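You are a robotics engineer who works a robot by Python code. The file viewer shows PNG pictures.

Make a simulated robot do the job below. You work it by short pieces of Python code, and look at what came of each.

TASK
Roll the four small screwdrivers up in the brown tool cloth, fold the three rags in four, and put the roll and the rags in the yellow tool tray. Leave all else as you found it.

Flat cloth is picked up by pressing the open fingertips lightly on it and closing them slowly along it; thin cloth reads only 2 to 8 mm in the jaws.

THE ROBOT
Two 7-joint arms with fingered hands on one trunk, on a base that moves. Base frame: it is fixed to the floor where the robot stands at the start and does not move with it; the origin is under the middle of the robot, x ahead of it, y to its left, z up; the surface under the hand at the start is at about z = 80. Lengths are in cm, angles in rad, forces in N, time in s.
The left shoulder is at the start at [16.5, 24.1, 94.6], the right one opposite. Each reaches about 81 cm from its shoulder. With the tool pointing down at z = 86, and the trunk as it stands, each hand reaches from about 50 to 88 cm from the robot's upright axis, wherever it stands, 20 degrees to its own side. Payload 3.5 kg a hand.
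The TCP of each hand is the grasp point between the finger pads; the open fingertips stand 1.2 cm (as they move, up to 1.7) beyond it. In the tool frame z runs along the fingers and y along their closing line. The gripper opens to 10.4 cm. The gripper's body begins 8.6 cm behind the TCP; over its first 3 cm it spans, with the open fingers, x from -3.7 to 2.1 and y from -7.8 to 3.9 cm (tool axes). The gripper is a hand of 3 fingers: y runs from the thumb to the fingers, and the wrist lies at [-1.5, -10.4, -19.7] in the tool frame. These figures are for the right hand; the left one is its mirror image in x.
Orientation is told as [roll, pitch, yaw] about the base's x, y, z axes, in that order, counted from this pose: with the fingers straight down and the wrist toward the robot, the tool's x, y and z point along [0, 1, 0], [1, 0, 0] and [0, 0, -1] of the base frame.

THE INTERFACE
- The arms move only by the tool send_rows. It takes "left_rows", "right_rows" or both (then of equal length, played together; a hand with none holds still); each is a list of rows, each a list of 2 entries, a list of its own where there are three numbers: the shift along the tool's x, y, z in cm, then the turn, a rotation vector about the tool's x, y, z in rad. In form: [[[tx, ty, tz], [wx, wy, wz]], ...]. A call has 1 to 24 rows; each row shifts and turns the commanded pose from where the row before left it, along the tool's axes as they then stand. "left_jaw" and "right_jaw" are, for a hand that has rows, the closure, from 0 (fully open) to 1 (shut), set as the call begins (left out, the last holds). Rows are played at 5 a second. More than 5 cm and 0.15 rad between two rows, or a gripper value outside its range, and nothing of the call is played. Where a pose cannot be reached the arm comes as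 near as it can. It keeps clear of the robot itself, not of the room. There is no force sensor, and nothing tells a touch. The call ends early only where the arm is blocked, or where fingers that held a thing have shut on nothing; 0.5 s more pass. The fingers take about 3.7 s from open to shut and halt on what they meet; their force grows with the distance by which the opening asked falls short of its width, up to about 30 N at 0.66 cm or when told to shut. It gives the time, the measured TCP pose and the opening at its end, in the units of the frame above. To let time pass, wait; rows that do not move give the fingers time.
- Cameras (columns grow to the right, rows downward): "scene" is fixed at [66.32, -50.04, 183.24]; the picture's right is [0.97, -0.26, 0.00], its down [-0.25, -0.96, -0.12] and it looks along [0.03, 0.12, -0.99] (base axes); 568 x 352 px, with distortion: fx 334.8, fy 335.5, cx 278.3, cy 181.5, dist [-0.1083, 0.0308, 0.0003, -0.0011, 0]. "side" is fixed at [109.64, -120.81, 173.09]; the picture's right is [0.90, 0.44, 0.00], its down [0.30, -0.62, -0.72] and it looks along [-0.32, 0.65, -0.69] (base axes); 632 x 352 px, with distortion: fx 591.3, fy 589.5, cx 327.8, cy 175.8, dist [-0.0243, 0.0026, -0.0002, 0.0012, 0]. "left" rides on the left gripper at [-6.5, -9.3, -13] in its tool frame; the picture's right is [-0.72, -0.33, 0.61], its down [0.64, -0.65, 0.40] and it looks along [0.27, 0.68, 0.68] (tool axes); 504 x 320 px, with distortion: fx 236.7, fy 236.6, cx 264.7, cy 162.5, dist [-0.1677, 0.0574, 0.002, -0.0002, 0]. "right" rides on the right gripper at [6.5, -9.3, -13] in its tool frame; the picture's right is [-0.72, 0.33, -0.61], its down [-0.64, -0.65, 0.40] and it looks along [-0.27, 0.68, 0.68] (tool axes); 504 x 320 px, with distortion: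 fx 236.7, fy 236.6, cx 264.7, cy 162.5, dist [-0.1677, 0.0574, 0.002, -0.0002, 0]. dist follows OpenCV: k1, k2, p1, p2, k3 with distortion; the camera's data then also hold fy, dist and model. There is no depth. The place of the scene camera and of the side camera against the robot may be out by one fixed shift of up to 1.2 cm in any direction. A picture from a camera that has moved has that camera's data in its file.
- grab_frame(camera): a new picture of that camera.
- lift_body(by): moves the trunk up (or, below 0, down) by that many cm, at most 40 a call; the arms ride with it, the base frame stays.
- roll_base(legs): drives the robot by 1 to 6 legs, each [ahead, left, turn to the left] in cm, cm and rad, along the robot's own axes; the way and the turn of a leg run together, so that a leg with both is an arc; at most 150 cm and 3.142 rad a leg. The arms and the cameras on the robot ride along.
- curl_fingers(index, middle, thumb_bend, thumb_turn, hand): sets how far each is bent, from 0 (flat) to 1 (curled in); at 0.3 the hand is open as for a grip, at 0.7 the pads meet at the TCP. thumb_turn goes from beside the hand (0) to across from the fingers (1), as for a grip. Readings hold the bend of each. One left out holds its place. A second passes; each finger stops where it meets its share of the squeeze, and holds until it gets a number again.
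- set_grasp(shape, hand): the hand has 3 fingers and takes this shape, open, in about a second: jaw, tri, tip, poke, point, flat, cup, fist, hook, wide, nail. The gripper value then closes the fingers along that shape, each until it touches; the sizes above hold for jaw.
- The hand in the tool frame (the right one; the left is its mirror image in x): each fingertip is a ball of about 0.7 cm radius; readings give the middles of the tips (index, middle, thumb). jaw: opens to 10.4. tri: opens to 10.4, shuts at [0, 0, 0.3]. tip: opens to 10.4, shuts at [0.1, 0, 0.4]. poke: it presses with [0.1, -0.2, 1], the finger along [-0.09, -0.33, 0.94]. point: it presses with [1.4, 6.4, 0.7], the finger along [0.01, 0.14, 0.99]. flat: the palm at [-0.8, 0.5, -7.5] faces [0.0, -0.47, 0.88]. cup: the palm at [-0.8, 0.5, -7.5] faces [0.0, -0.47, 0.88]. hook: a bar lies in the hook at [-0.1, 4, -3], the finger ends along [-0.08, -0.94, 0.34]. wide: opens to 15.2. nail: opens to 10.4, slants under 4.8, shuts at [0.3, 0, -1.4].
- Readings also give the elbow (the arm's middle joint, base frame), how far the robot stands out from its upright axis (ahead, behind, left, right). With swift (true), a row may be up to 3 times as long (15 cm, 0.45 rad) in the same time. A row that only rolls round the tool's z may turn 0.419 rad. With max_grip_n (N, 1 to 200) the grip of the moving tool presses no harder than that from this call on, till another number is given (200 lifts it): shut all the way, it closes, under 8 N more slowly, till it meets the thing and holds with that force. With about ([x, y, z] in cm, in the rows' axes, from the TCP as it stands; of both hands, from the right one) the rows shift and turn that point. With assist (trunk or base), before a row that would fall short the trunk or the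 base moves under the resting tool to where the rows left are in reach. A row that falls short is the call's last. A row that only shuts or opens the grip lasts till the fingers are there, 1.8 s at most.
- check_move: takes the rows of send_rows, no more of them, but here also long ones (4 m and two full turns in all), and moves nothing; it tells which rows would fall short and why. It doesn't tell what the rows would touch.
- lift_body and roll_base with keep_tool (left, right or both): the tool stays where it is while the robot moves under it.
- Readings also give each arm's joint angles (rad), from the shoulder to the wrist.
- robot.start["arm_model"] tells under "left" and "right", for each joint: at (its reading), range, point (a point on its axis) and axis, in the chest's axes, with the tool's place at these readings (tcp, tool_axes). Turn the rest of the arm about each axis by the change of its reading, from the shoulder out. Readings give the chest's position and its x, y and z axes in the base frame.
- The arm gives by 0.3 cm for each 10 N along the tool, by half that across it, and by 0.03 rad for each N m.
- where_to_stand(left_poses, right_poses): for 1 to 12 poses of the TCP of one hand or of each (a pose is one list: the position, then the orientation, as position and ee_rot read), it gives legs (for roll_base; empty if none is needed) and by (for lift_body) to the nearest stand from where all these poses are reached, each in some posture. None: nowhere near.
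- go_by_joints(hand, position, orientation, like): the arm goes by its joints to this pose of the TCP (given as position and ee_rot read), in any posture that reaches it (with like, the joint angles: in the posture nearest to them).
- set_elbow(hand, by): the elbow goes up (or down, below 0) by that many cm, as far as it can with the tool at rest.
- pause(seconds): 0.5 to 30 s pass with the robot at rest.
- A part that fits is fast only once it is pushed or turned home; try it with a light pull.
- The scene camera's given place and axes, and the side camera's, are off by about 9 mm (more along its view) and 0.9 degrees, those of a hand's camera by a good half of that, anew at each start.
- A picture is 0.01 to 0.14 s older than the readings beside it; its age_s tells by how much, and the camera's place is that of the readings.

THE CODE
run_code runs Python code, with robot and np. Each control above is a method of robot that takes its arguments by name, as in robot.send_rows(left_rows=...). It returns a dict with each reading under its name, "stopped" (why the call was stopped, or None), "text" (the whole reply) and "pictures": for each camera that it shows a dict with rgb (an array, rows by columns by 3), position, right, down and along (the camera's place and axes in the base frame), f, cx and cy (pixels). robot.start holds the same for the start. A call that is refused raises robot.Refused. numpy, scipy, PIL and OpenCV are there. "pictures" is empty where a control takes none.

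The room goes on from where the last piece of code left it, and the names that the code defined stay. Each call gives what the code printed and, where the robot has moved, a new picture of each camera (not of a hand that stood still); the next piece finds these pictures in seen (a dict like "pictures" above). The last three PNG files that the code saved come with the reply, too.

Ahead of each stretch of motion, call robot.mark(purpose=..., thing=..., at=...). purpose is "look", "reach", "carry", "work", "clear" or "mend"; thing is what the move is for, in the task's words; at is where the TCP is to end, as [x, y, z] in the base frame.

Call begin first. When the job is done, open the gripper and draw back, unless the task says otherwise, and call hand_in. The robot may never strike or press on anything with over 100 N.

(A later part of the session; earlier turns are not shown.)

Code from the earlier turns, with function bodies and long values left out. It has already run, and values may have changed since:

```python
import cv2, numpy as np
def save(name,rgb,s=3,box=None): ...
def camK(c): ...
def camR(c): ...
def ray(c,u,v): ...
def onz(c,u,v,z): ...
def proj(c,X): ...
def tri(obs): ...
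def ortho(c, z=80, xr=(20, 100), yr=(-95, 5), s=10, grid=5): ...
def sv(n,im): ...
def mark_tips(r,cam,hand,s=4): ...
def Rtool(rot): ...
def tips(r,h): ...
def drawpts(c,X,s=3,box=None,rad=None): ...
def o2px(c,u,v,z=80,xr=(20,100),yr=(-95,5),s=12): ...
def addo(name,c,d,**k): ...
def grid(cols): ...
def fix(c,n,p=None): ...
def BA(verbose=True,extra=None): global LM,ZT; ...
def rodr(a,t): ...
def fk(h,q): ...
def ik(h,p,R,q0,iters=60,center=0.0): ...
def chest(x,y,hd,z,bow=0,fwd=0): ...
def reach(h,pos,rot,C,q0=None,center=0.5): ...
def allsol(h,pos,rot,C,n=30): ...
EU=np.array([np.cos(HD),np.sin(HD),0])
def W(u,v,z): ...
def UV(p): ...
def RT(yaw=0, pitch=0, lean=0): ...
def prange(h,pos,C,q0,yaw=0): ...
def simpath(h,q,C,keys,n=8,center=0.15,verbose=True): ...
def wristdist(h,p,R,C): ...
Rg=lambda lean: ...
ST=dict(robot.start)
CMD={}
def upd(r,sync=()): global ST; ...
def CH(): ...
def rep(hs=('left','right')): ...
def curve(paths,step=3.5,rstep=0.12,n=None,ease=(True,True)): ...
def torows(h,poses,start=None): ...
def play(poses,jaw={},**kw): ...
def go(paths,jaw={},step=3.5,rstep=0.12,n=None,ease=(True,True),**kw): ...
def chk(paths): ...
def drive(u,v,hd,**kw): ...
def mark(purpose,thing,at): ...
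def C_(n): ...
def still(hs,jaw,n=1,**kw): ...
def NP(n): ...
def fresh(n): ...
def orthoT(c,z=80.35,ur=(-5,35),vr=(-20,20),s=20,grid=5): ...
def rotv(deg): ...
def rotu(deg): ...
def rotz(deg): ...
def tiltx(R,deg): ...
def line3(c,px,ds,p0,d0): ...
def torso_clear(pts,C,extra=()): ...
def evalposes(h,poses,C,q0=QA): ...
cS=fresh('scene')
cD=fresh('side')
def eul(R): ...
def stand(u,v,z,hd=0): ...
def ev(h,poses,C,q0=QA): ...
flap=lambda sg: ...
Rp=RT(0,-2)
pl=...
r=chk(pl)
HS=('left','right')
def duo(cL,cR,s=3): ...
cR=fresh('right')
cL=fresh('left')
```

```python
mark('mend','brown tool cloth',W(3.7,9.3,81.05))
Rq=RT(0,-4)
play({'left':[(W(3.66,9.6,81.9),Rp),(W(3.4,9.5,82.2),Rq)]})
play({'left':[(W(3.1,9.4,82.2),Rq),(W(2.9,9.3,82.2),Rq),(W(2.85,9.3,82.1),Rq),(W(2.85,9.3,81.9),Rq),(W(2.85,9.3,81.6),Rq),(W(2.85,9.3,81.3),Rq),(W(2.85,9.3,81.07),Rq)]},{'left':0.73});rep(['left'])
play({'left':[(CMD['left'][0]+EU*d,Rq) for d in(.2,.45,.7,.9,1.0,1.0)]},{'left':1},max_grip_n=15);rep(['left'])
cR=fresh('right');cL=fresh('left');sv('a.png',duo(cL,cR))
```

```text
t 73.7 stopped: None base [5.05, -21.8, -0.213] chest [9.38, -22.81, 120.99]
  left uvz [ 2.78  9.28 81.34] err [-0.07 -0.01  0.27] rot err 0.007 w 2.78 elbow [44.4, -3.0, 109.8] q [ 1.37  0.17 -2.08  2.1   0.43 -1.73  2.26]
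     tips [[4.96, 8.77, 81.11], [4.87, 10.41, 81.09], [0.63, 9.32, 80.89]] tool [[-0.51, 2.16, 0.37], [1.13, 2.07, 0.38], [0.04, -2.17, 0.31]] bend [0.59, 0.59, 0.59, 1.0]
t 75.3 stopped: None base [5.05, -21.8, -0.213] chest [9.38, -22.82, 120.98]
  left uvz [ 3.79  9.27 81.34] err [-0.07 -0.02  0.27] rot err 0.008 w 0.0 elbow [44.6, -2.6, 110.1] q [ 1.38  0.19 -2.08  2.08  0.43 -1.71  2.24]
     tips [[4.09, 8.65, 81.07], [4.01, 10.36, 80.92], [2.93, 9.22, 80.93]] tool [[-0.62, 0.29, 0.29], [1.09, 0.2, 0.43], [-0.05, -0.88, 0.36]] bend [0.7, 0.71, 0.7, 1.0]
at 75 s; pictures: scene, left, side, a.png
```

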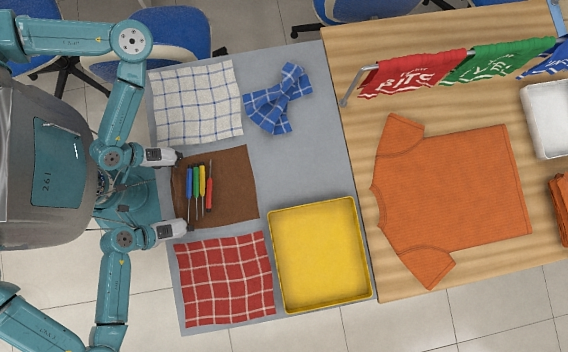

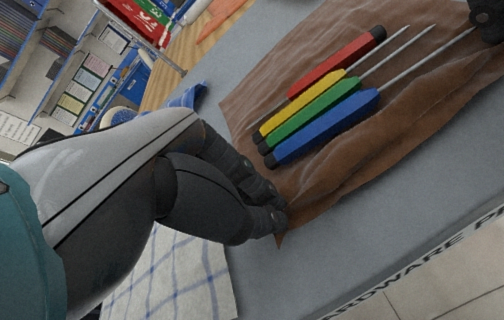

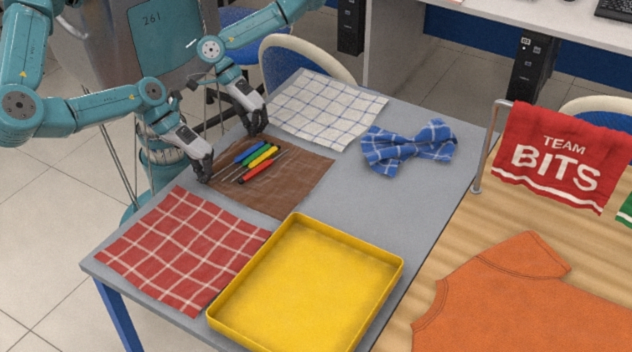

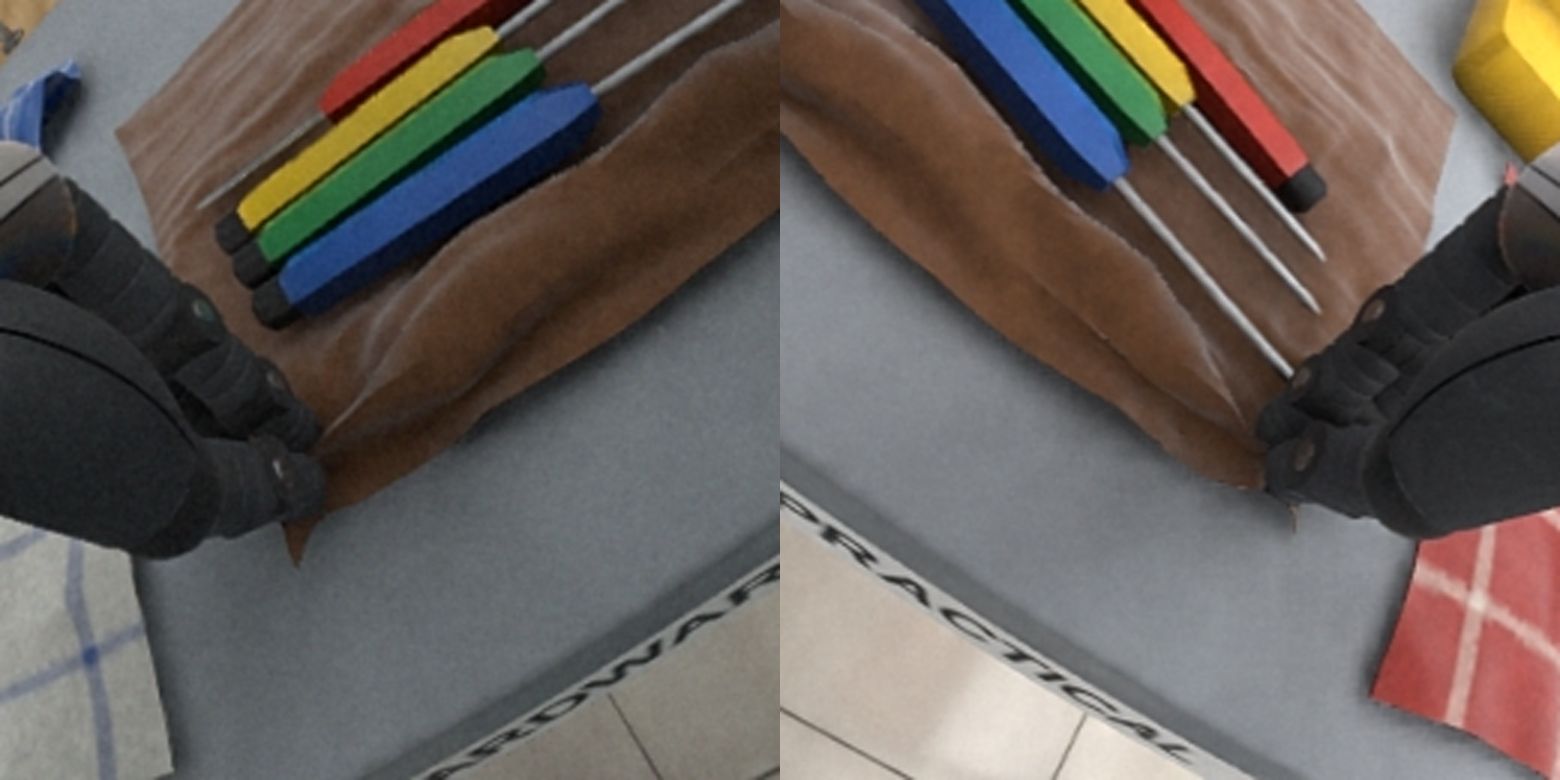

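```python
def views(ur=(-4,29),vr=(-14,14),z=81.2):
    global cL,cR,cS,cD
    cR=fresh('right');cL=fresh('left');cS=fresh('scene');cD=fresh('side')
    sv('a.png',np.hstack([cv2.resize(cL['rgb'][:,130:],None,fx=2.4,fy=2.4,interpolation=cv2.INTER_CUBIC),cv2.resize(cR['rgb'][:,:374],None,fx=2.4,fy=2.4,interpolation=cv2.INTER_CUBIC)]))
    sv('b.png',np.hstack([orthoT(cS,z,ur,vr),orthoT(cD,z,ur,vr)]))
mark('work','brown tool cloth',W(8.5,-9.8,86))
path=lambda v:[(W(4.6,v,83.4),RT(0,3)),(W(8.5,v,86),RT(0,18))]
go({'left':path(9.3),'right':path(-9.8)},step=0.9,rstep=0.06);rep();views()
```

```text
t 77.8 stopped: None base [5.05, -21.8, -0.213] chest [9.44, -22.85, 120.94]
  left uvz [ 8.55  9.31 86.06] err [0.05 0.01 0.06] rot err 0.006 w 0.0 elbow [46.1, 1.6, 115.0] q [ 1.52  0.34 -1.81  1.91  0.98 -1.41  1.8 ]
     tips [[8.7, 8.98, 85.6], [8.6, 10.41, 85.59], [7.71, 9.41, 85.98]] tool [[-0.34, 0.28, 0.39], [1.09, 0.2, 0.43], [0.1, -0.77, 0.34]] bend [0.69, 0.71, 0.7, 1.0]
  right uvz [ 8.56 -9.8  85.97] err [ 0.06 -0.01 -0.03] rot err 0.007 w 0.0 elbow [25.3, -69.8, 115.6] q [ 1.51  0.75 -1.79  2.01  0.97 -1.21  1.28]
     tips [[8.76, -9.23, 85.44], [8.74, -10.89, 85.46], [8.14, -10.02, 85.78]] tool [[0.57, 0.35, 0.44], [-1.09, 0.32, 0.43], [-0.21, -0.35, 0.31]] bend [0.68, 0.71, 0.7, 1.0]
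at 78 s; pictures: scene, right, left, side, a.png, b.png
```

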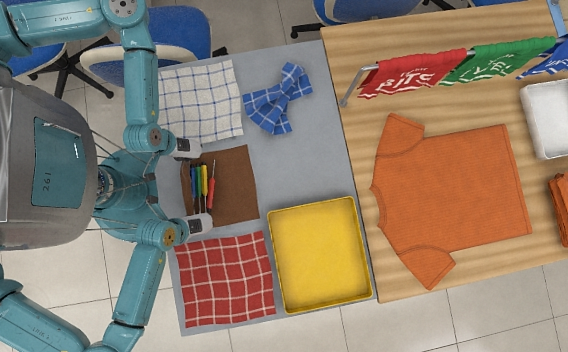

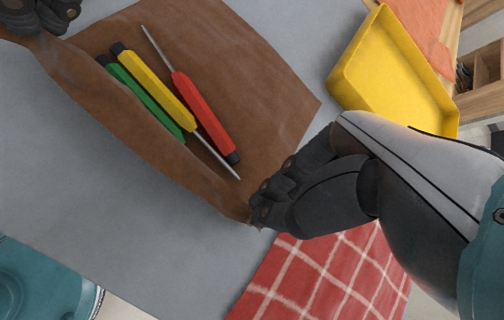

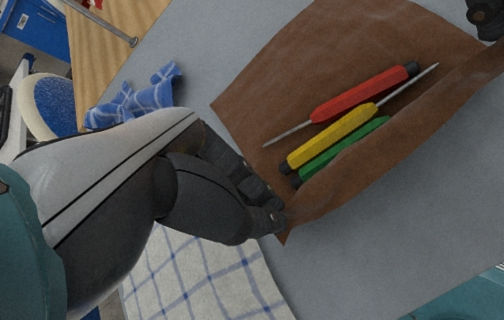

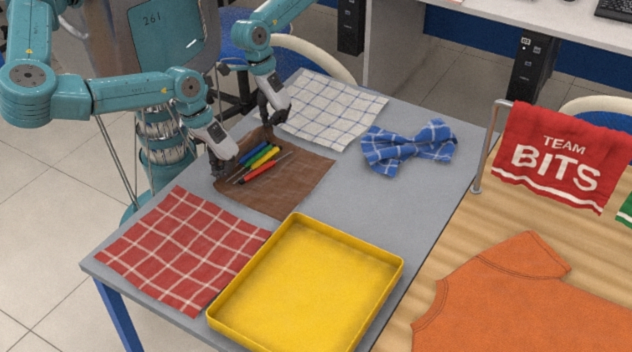

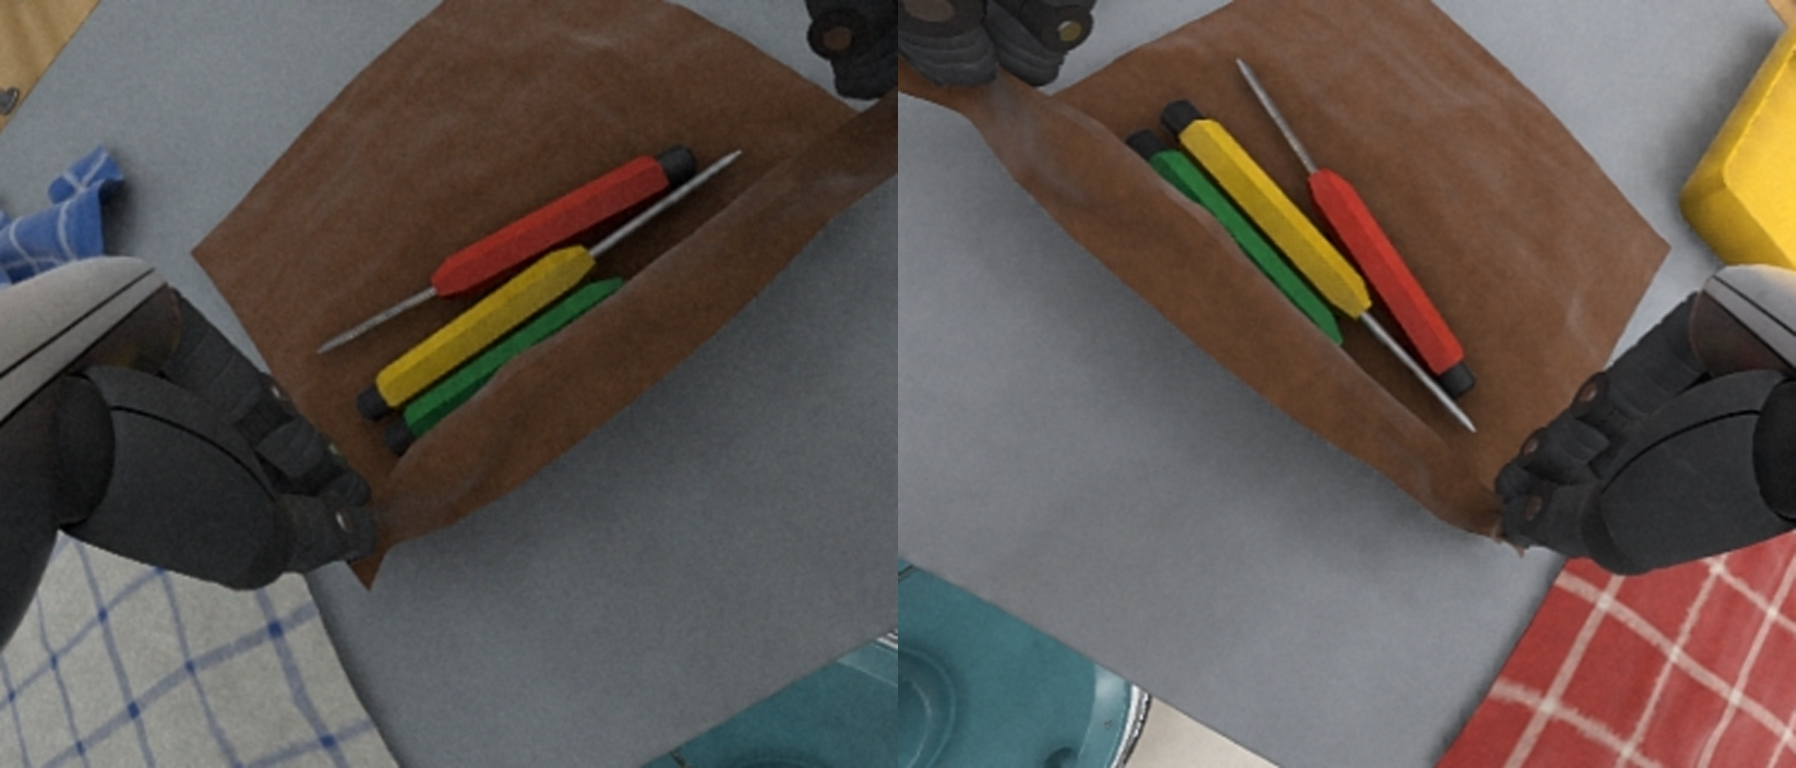

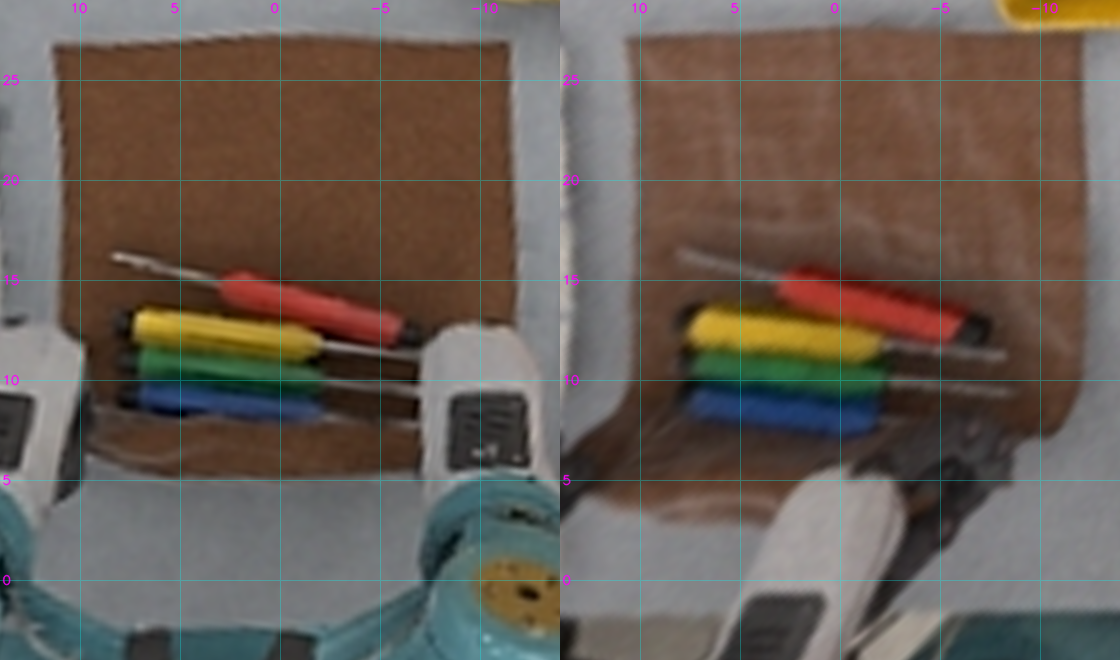

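```python
save('c.png',cR['rgb'],7,(190,140,330,260))
mark('work','brown tool cloth',W(16,-9.6,84.6))
path=lambda v:[(W(12.5,v,86),RT(0,30)),(W(16,v,84.6),RT(0,42))]
pl=curve({'left':path(9.2),'right':path(-9.6)},step=1.0,rstep=0.06);r=chk(pl)
if 'every row' in r['text']: play(pl);rep();views()
```

```text
every row is in reach
left fingertips at the last pose, as now bent (base frame): [[53.0, -28.2, 84.1], [53.0, -26.6, 84.2], [52.2, -27.6, 84.8]]
right fingertips at the last pose, as now bent (base frame): [[51.4, -45.9, 83.9], [51.2, -47.6, 84.1], [50.9, -46.6, 84.6]]
t 80.4 stopped: None base [5.05, -21.8, -0.213] chest [9.41, -22.82, 121.02]
  left uvz [15.95  9.21 84.62] err [-0.05  0.02  0.02] rot err 0.004 w 0.0 elbow [45.5, -2.9, 113.2] q [ 1.45  0.19 -1.68  1.13  1.49 -1.37  1.07]
     tips [[15.9, 8.87, 84.14], [15.81, 10.3, 84.16], [15.15, 9.31, 84.88]] tool [[-0.34, 0.28, 0.39], [1.09, 0.2, 0.43], [0.1, -0.77, 0.34]] bend [0.69, 0.71, 0.7, 1.0]
  right uvz [15.99 -9.57 84.59] err [-0.    0.03 -0.01] rot err 0.004 w 0.0 elbow [32.6, -60.3, 114.1] q [ 1.48  0.35 -1.71  1.1   1.54 -1.36  0.64]
     tips [[15.96, -9.0, 84.03], [15.95, -10.66, 84.06], [15.53, -9.78, 84.59]] tool [[0.57, 0.35, 0.44], [-1.09, 0.32, 0.43], [-0.21, -0.35, 0.31]] bend [0.68, 0.71, 0.7, 1.0]
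at 81 s; pictures: scene, right, left, side, c.png, a.png, b.png
```

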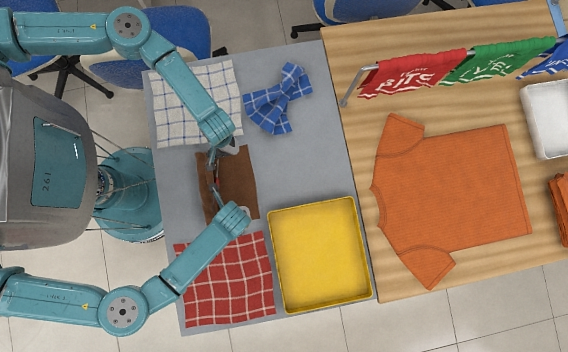

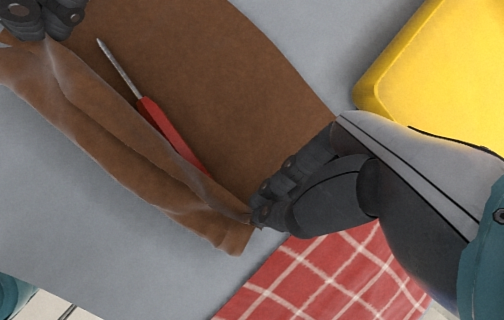

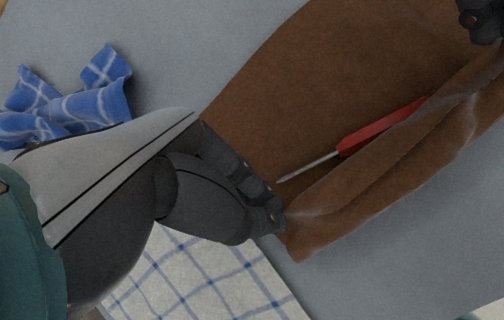

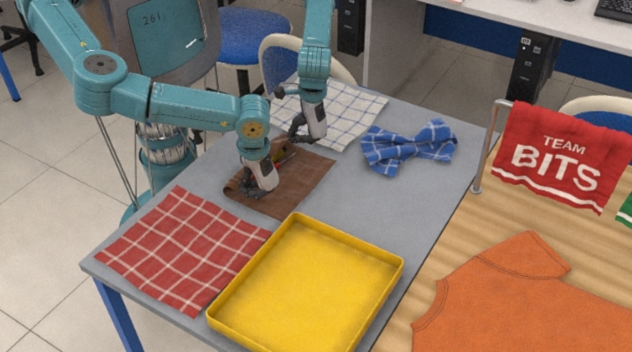

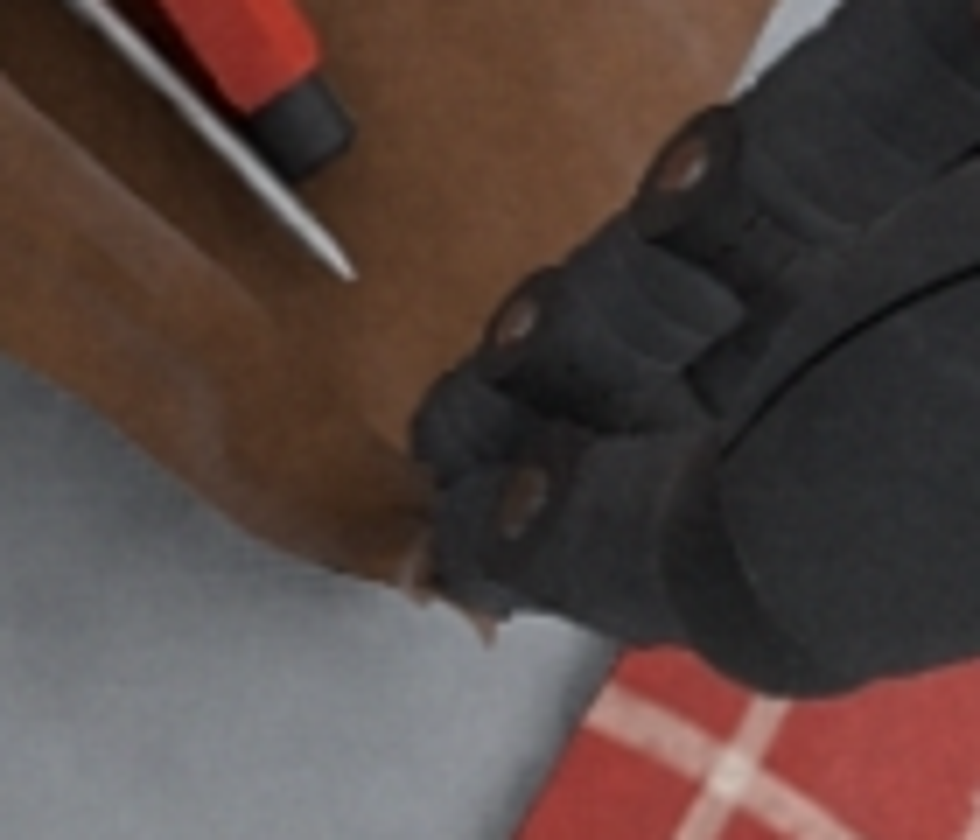

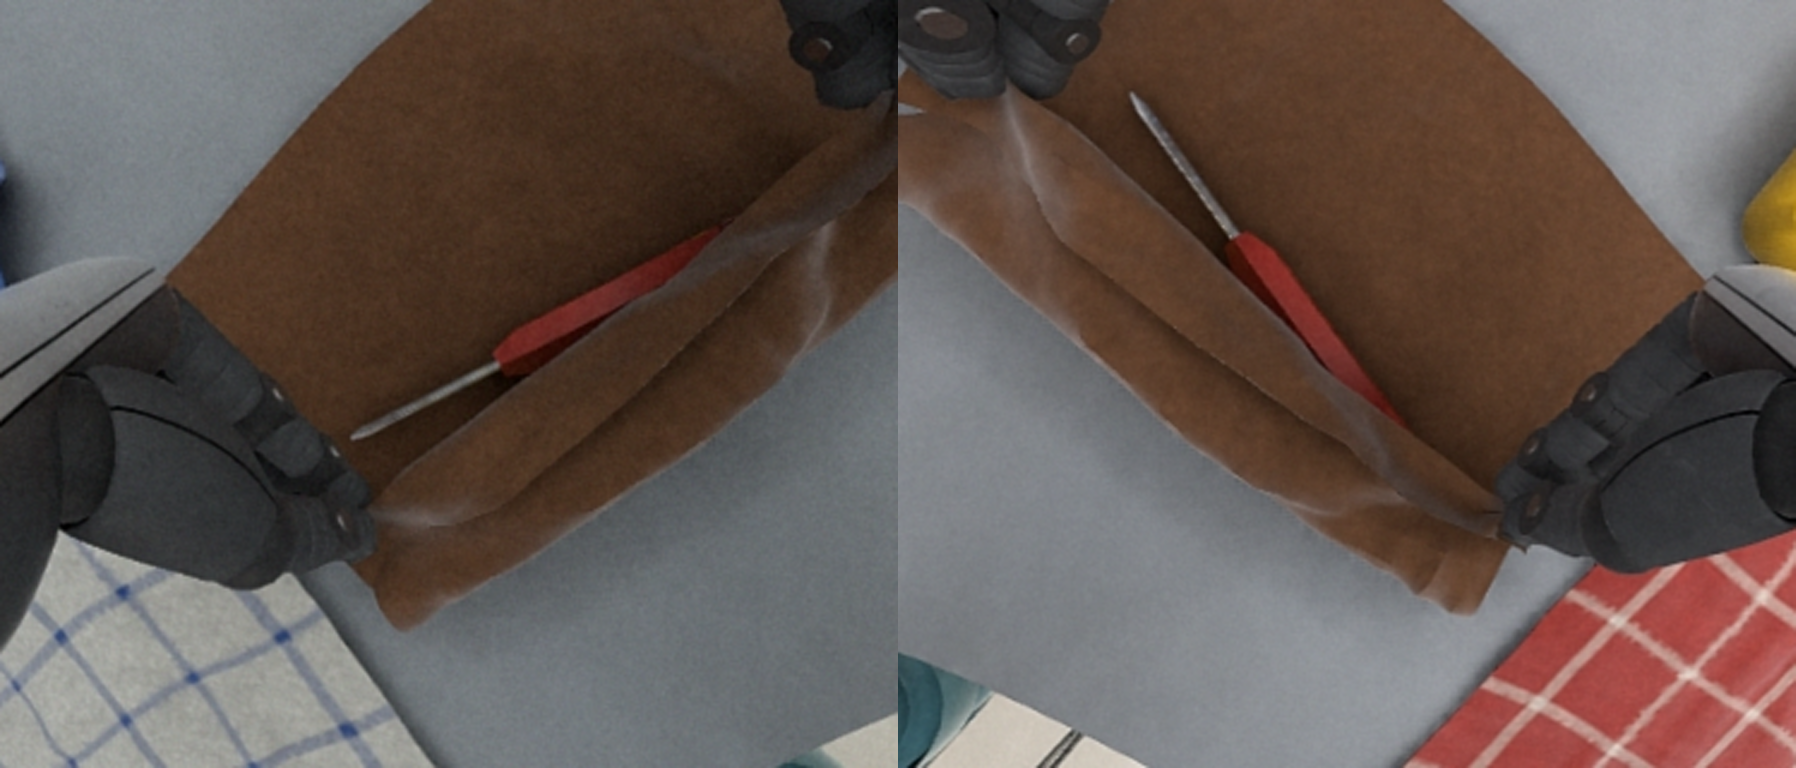

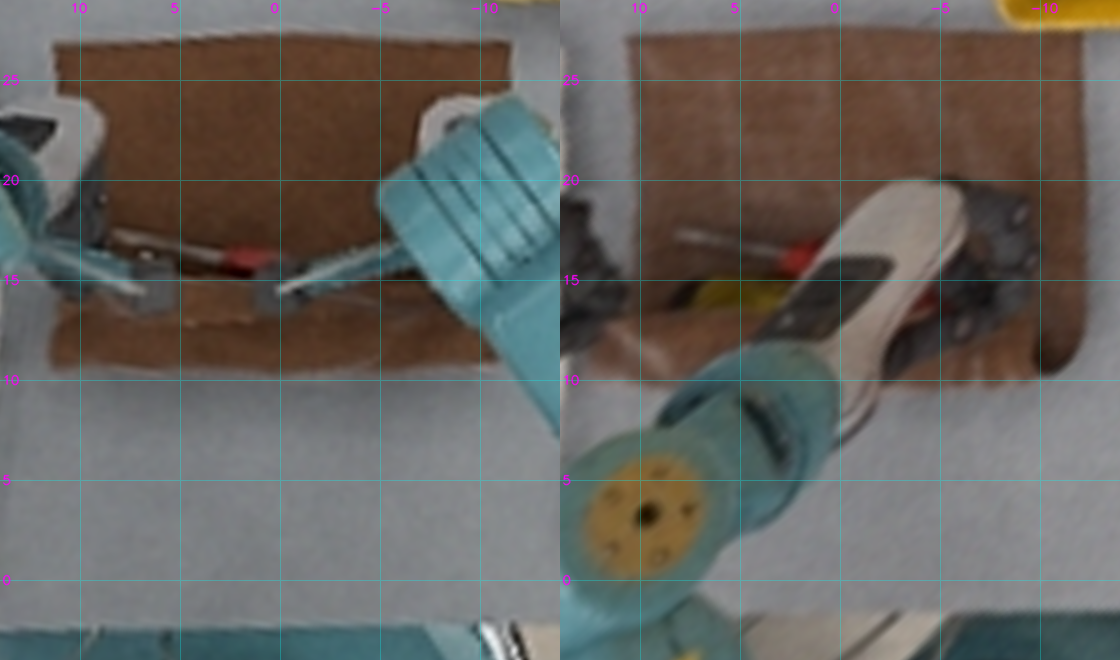

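```python
mark('work','brown tool cloth',W(18.2,-9.6,83.2))
go({'left':[(W(18.2,9.2,84.2),RT(0,44)),(W(19.2,9.2,83.2),RT(0,45))],'right':[(W(17.4,-9.6,84.2),RT(0,44)),(W(18.2,-9.6,83.2),RT(0,45))]},step=0.9);rep();views()
```

```text
t 82.6 stopped: None base [5.05, -21.8, -0.213] chest [9.41, -22.82, 121.02]
  left uvz [19.18  9.19 83.16] err [-0.02 -0.01 -0.04] rot err 0.000 w 0.0 elbow [44.3, -7.8, 112.1] q [ 1.41  0.03 -1.64  0.7   1.54 -1.4   0.8 ]
     tips [[19.04, 8.96, 82.66], [19.01, 10.28, 82.71], [18.39, 9.29, 83.46]] tool [[-0.23, 0.26, 0.45], [1.09, 0.2, 0.43], [0.1, -0.77, 0.34]] bend [0.69, 0.71, 0.7, 1.0]
  right uvz [18.21 -9.5  83.17] err [ 0.01  0.1  -0.03] rot err 0.004 w 0.0 elbow [34.2, -55.6, 112.7] q [ 1.44  0.19 -1.68  0.74  1.58 -1.4   0.44]
     tips [[18.14, -8.93, 82.61], [18.25, -10.57, 82.57], [17.74, -9.71, 83.2]] tool [[0.57, 0.35, 0.44], [-1.07, 0.45, 0.39], [-0.21, -0.35, 0.31]] bend [0.68, 0.71, 0.7, 1.0]
at 83 s; pictures: scene, right, left, side, a.png, b.png
```

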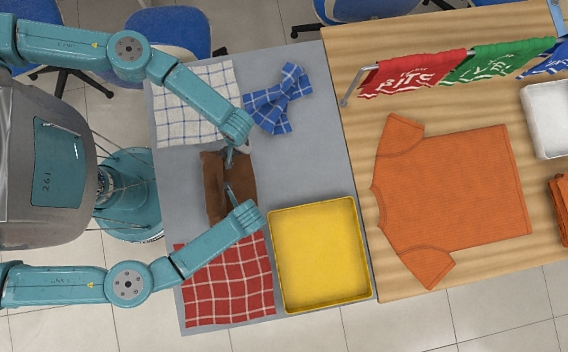

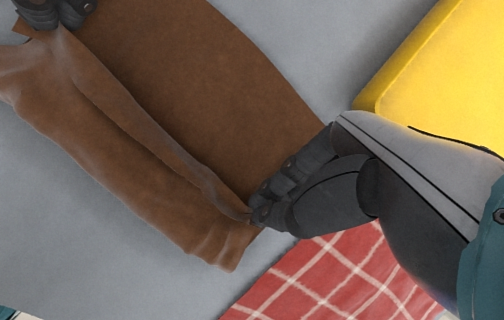

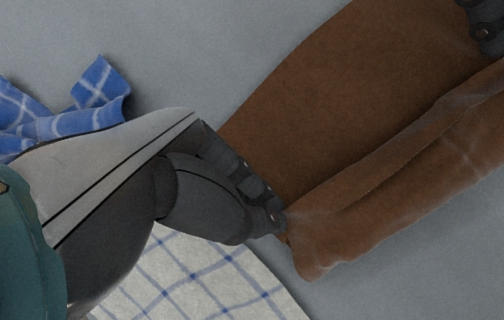

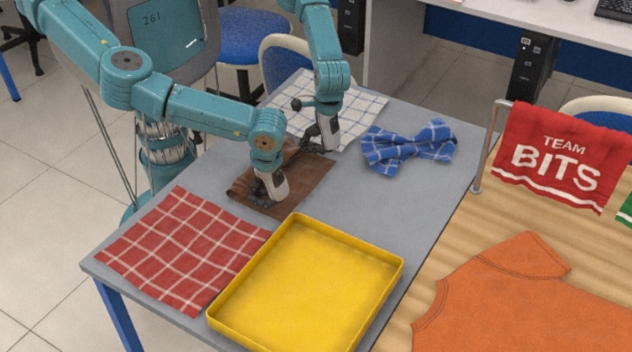

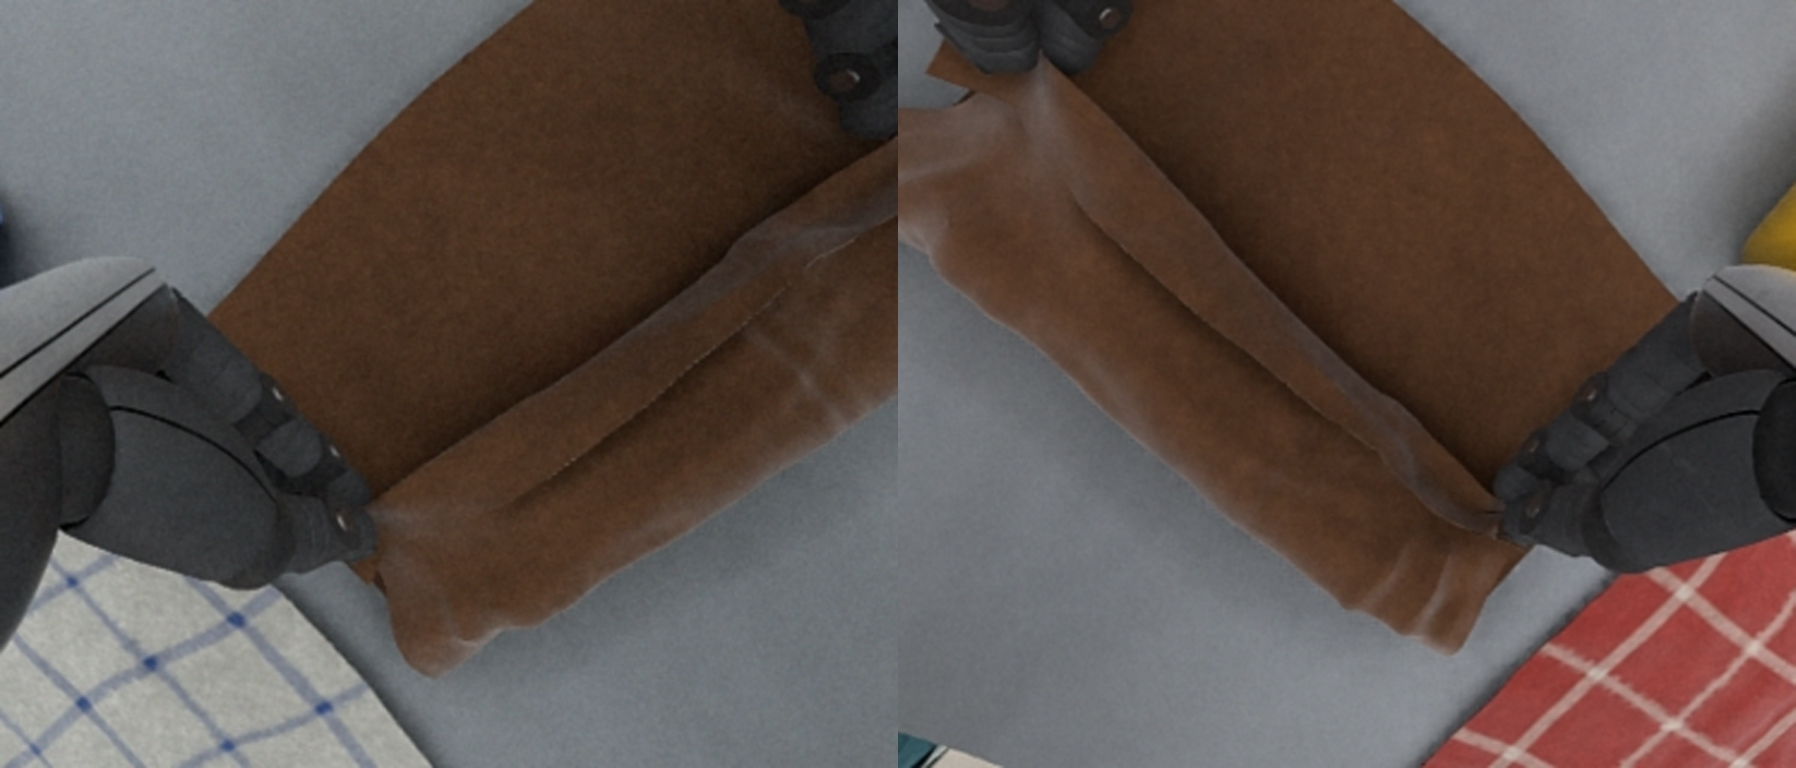

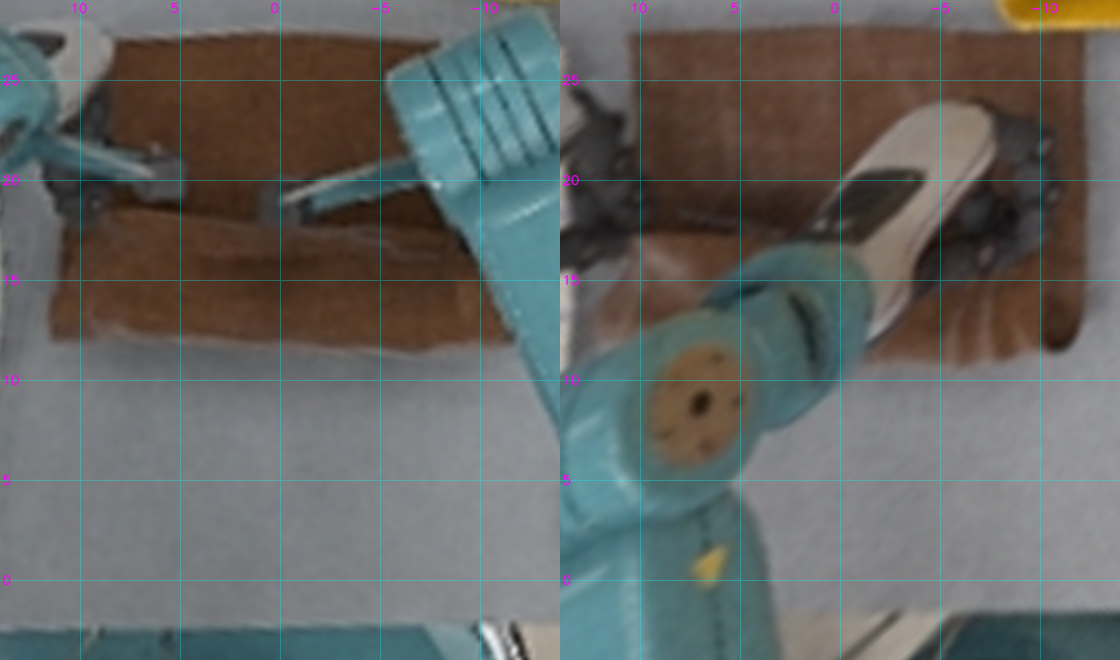

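```python
mark('clear','brown tool cloth',W(20,-9.6,88))
play({h:[(CMD[h][0]+[0,0,dz],CMD[h][1]) for dz in(0.02,.1,.2,.3)] for h in HS},{'left':0.78,'right':0.78})
go({'left':[(W(21.2,9.6,85),RT(0,36)),(W(21.5,12,89),RT(0,18))],'right':[(W(20.3,-9.8,85),RT(0,36)),(W(20,-9,89),RT(0,15))]},step=1.6,rstep=0.09);rep();views()
```

```text
t 86.4 stopped: None base [5.05, -21.8, -0.213] chest [9.44, -22.82, 120.94]
  left uvz [21.52 12.09 89.03] err [0.03 0.09 0.03] rot err 0.001 w 2.35 elbow [46.5, 2.2, 117.7] q [ 1.61  0.37 -1.77  1.49  1.18 -1.25  1.35]
     tips [[23.15, 11.48, 88.09], [23.07, 13.26, 88.17], [19.64, 12.06, 89.25]] tool [[-0.61, 1.84, 0.39], [1.17, 1.74, 0.34], [-0.03, -1.86, 0.37]] bend [0.61, 0.61, 0.61, 1.0]
  right uvz [19.96 -8.9  89.  ] err [-0.03  0.11  0.  ] rot err 0.007 w 2.35 elbow [30.1, -65.3, 117.5] q [ 1.6   0.55 -1.76  1.57  1.15 -1.12  1.03]
     tips [[21.72, -8.31, 88.12], [21.66, -9.98, 88.1], [18.0, -8.94, 89.23]] tool [[0.58, 1.93, 0.38], [-1.09, 1.87, 0.42], [-0.03, -1.95, 0.29]] bend [0.61, 0.61, 0.61, 1.0]
at 86 s; pictures: scene, right, left, side, a.png, b.png
```

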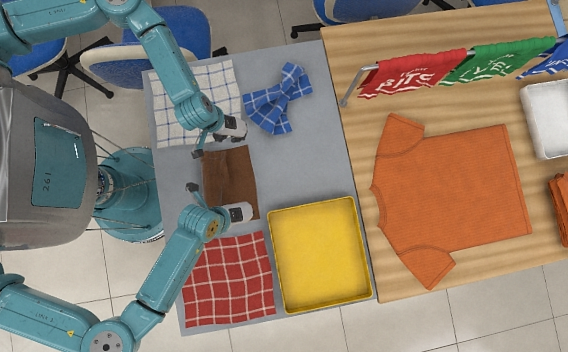

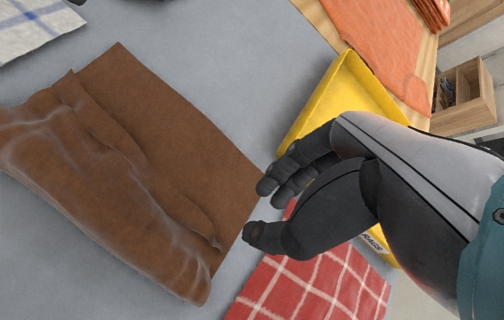

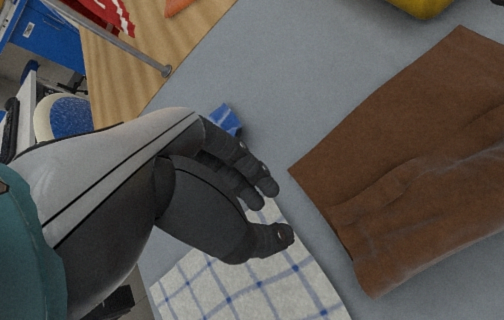

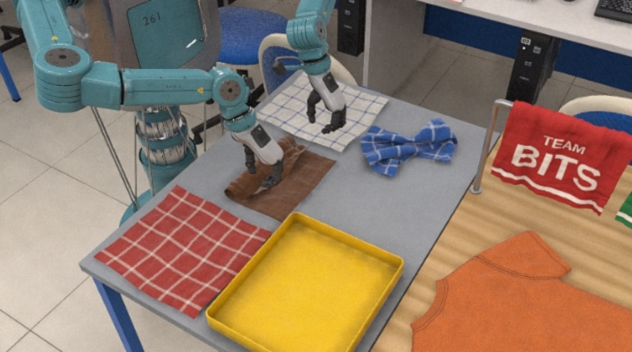

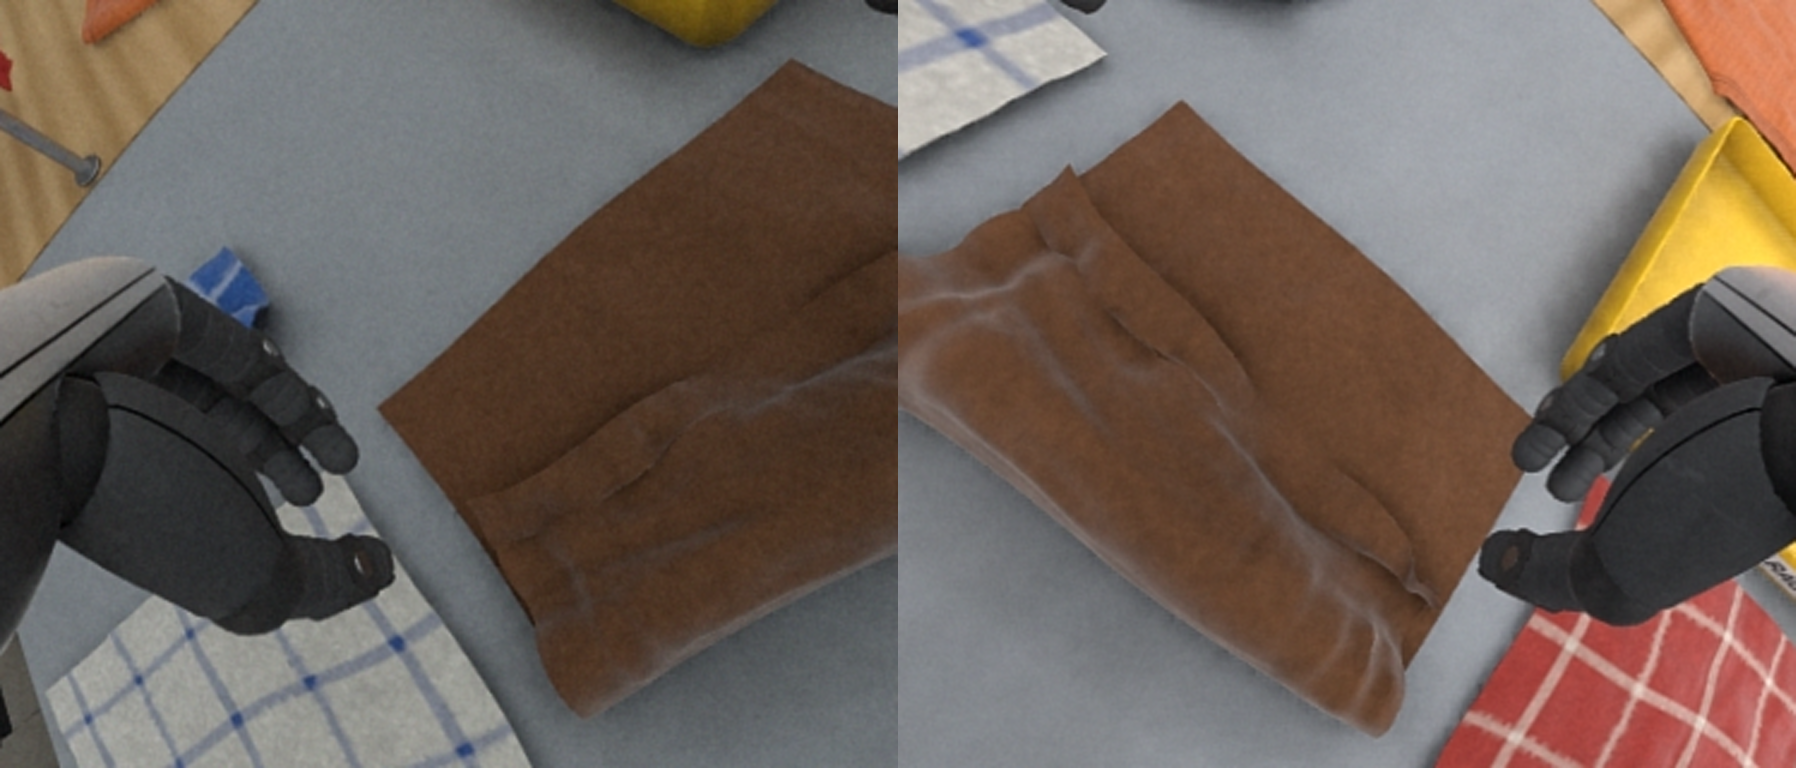

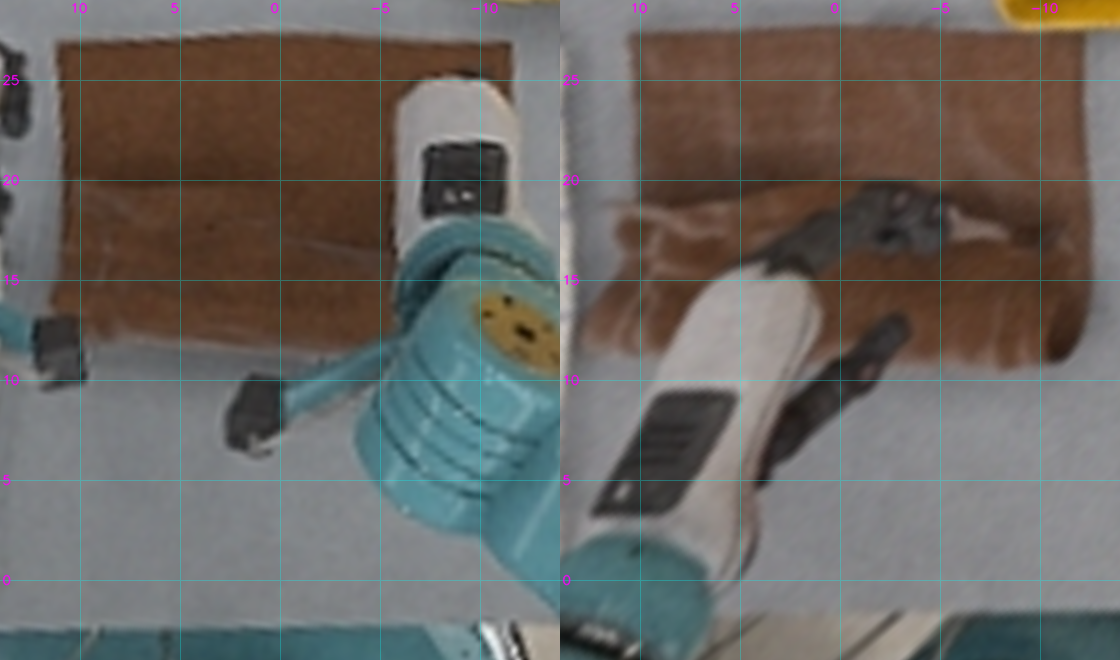

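```python
Rr=RT(-3,-2)
pl=curve({'left':[(W(18,20,90),RT(0,8)),(W(14,26,89),RT(0,0))],'right':[(W(16.5,-2,88.5),RT(-2,3)),(W(15.3,0.6,85.5),Rr)]},n=10);r=chk(pl)
if 'every row' in r['text']:
    mark('reach','brown tool cloth',W(15.3,0.6,81.5));play(pl,{'right':0.2});rep();views()
    sv('c.png',orthoT(cR,80.6,(5,29),(-14,14),s=30))
```

```text
every row is in reach
left fingertips at the last pose, as now bent (base frame): [[54.4, -11.6, 88.6], [54.5, -9.9, 88.6], [50.7, -10.7, 88.7]]
right fingertips at the last pose, as now bent (base frame): [[53.5, -35.9, 85.1], [53.3, -37.6, 85.1], [49.7, -36.0, 85.1]]
t 88.9 stopped: None base [5.05, -21.8, -0.213] chest [9.44, -22.83, 120.92]
  left uvz [13.94 26.01 88.96] err [-0.06  0.02 -0.04] rot err 0.006 w 2.35 elbow [40.9, 17.9, 118.1] q [ 1.62  0.92 -1.96  2.27  0.57 -1.3   1.72]
     tips [[15.78, 25.4, 88.56], [15.68, 27.18, 88.61], [12.08, 25.99, 88.6]] tool [[-0.61, 1.84, 0.39], [1.17, 1.74, 0.34], [-0.03, -1.86, 0.37]] bend [0.61, 0.61, 0.61, 1.0]
  right uvz [15.18  0.64 85.48] err [-0.11  0.05 -0.02] rot err 0.009 w 8.35 elbow [32.0, -61.4, 113.7] q [ 1.48  0.39 -1.87  1.88  0.55 -1.29  1.69]
     tips [[20.04, 1.09, 85.26], [19.96, -0.71, 85.24], [10.31, 0.91, 85.04]] tool [[0.67, 4.82, 0.36], [-1.13, 4.82, 0.39], [0.05, -4.89, 0.29]] bend [0.38, 0.38, 0.38, 0.99]
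at 89 s; pictures: scene, right, left, side, a.png, b.png, c.png
```

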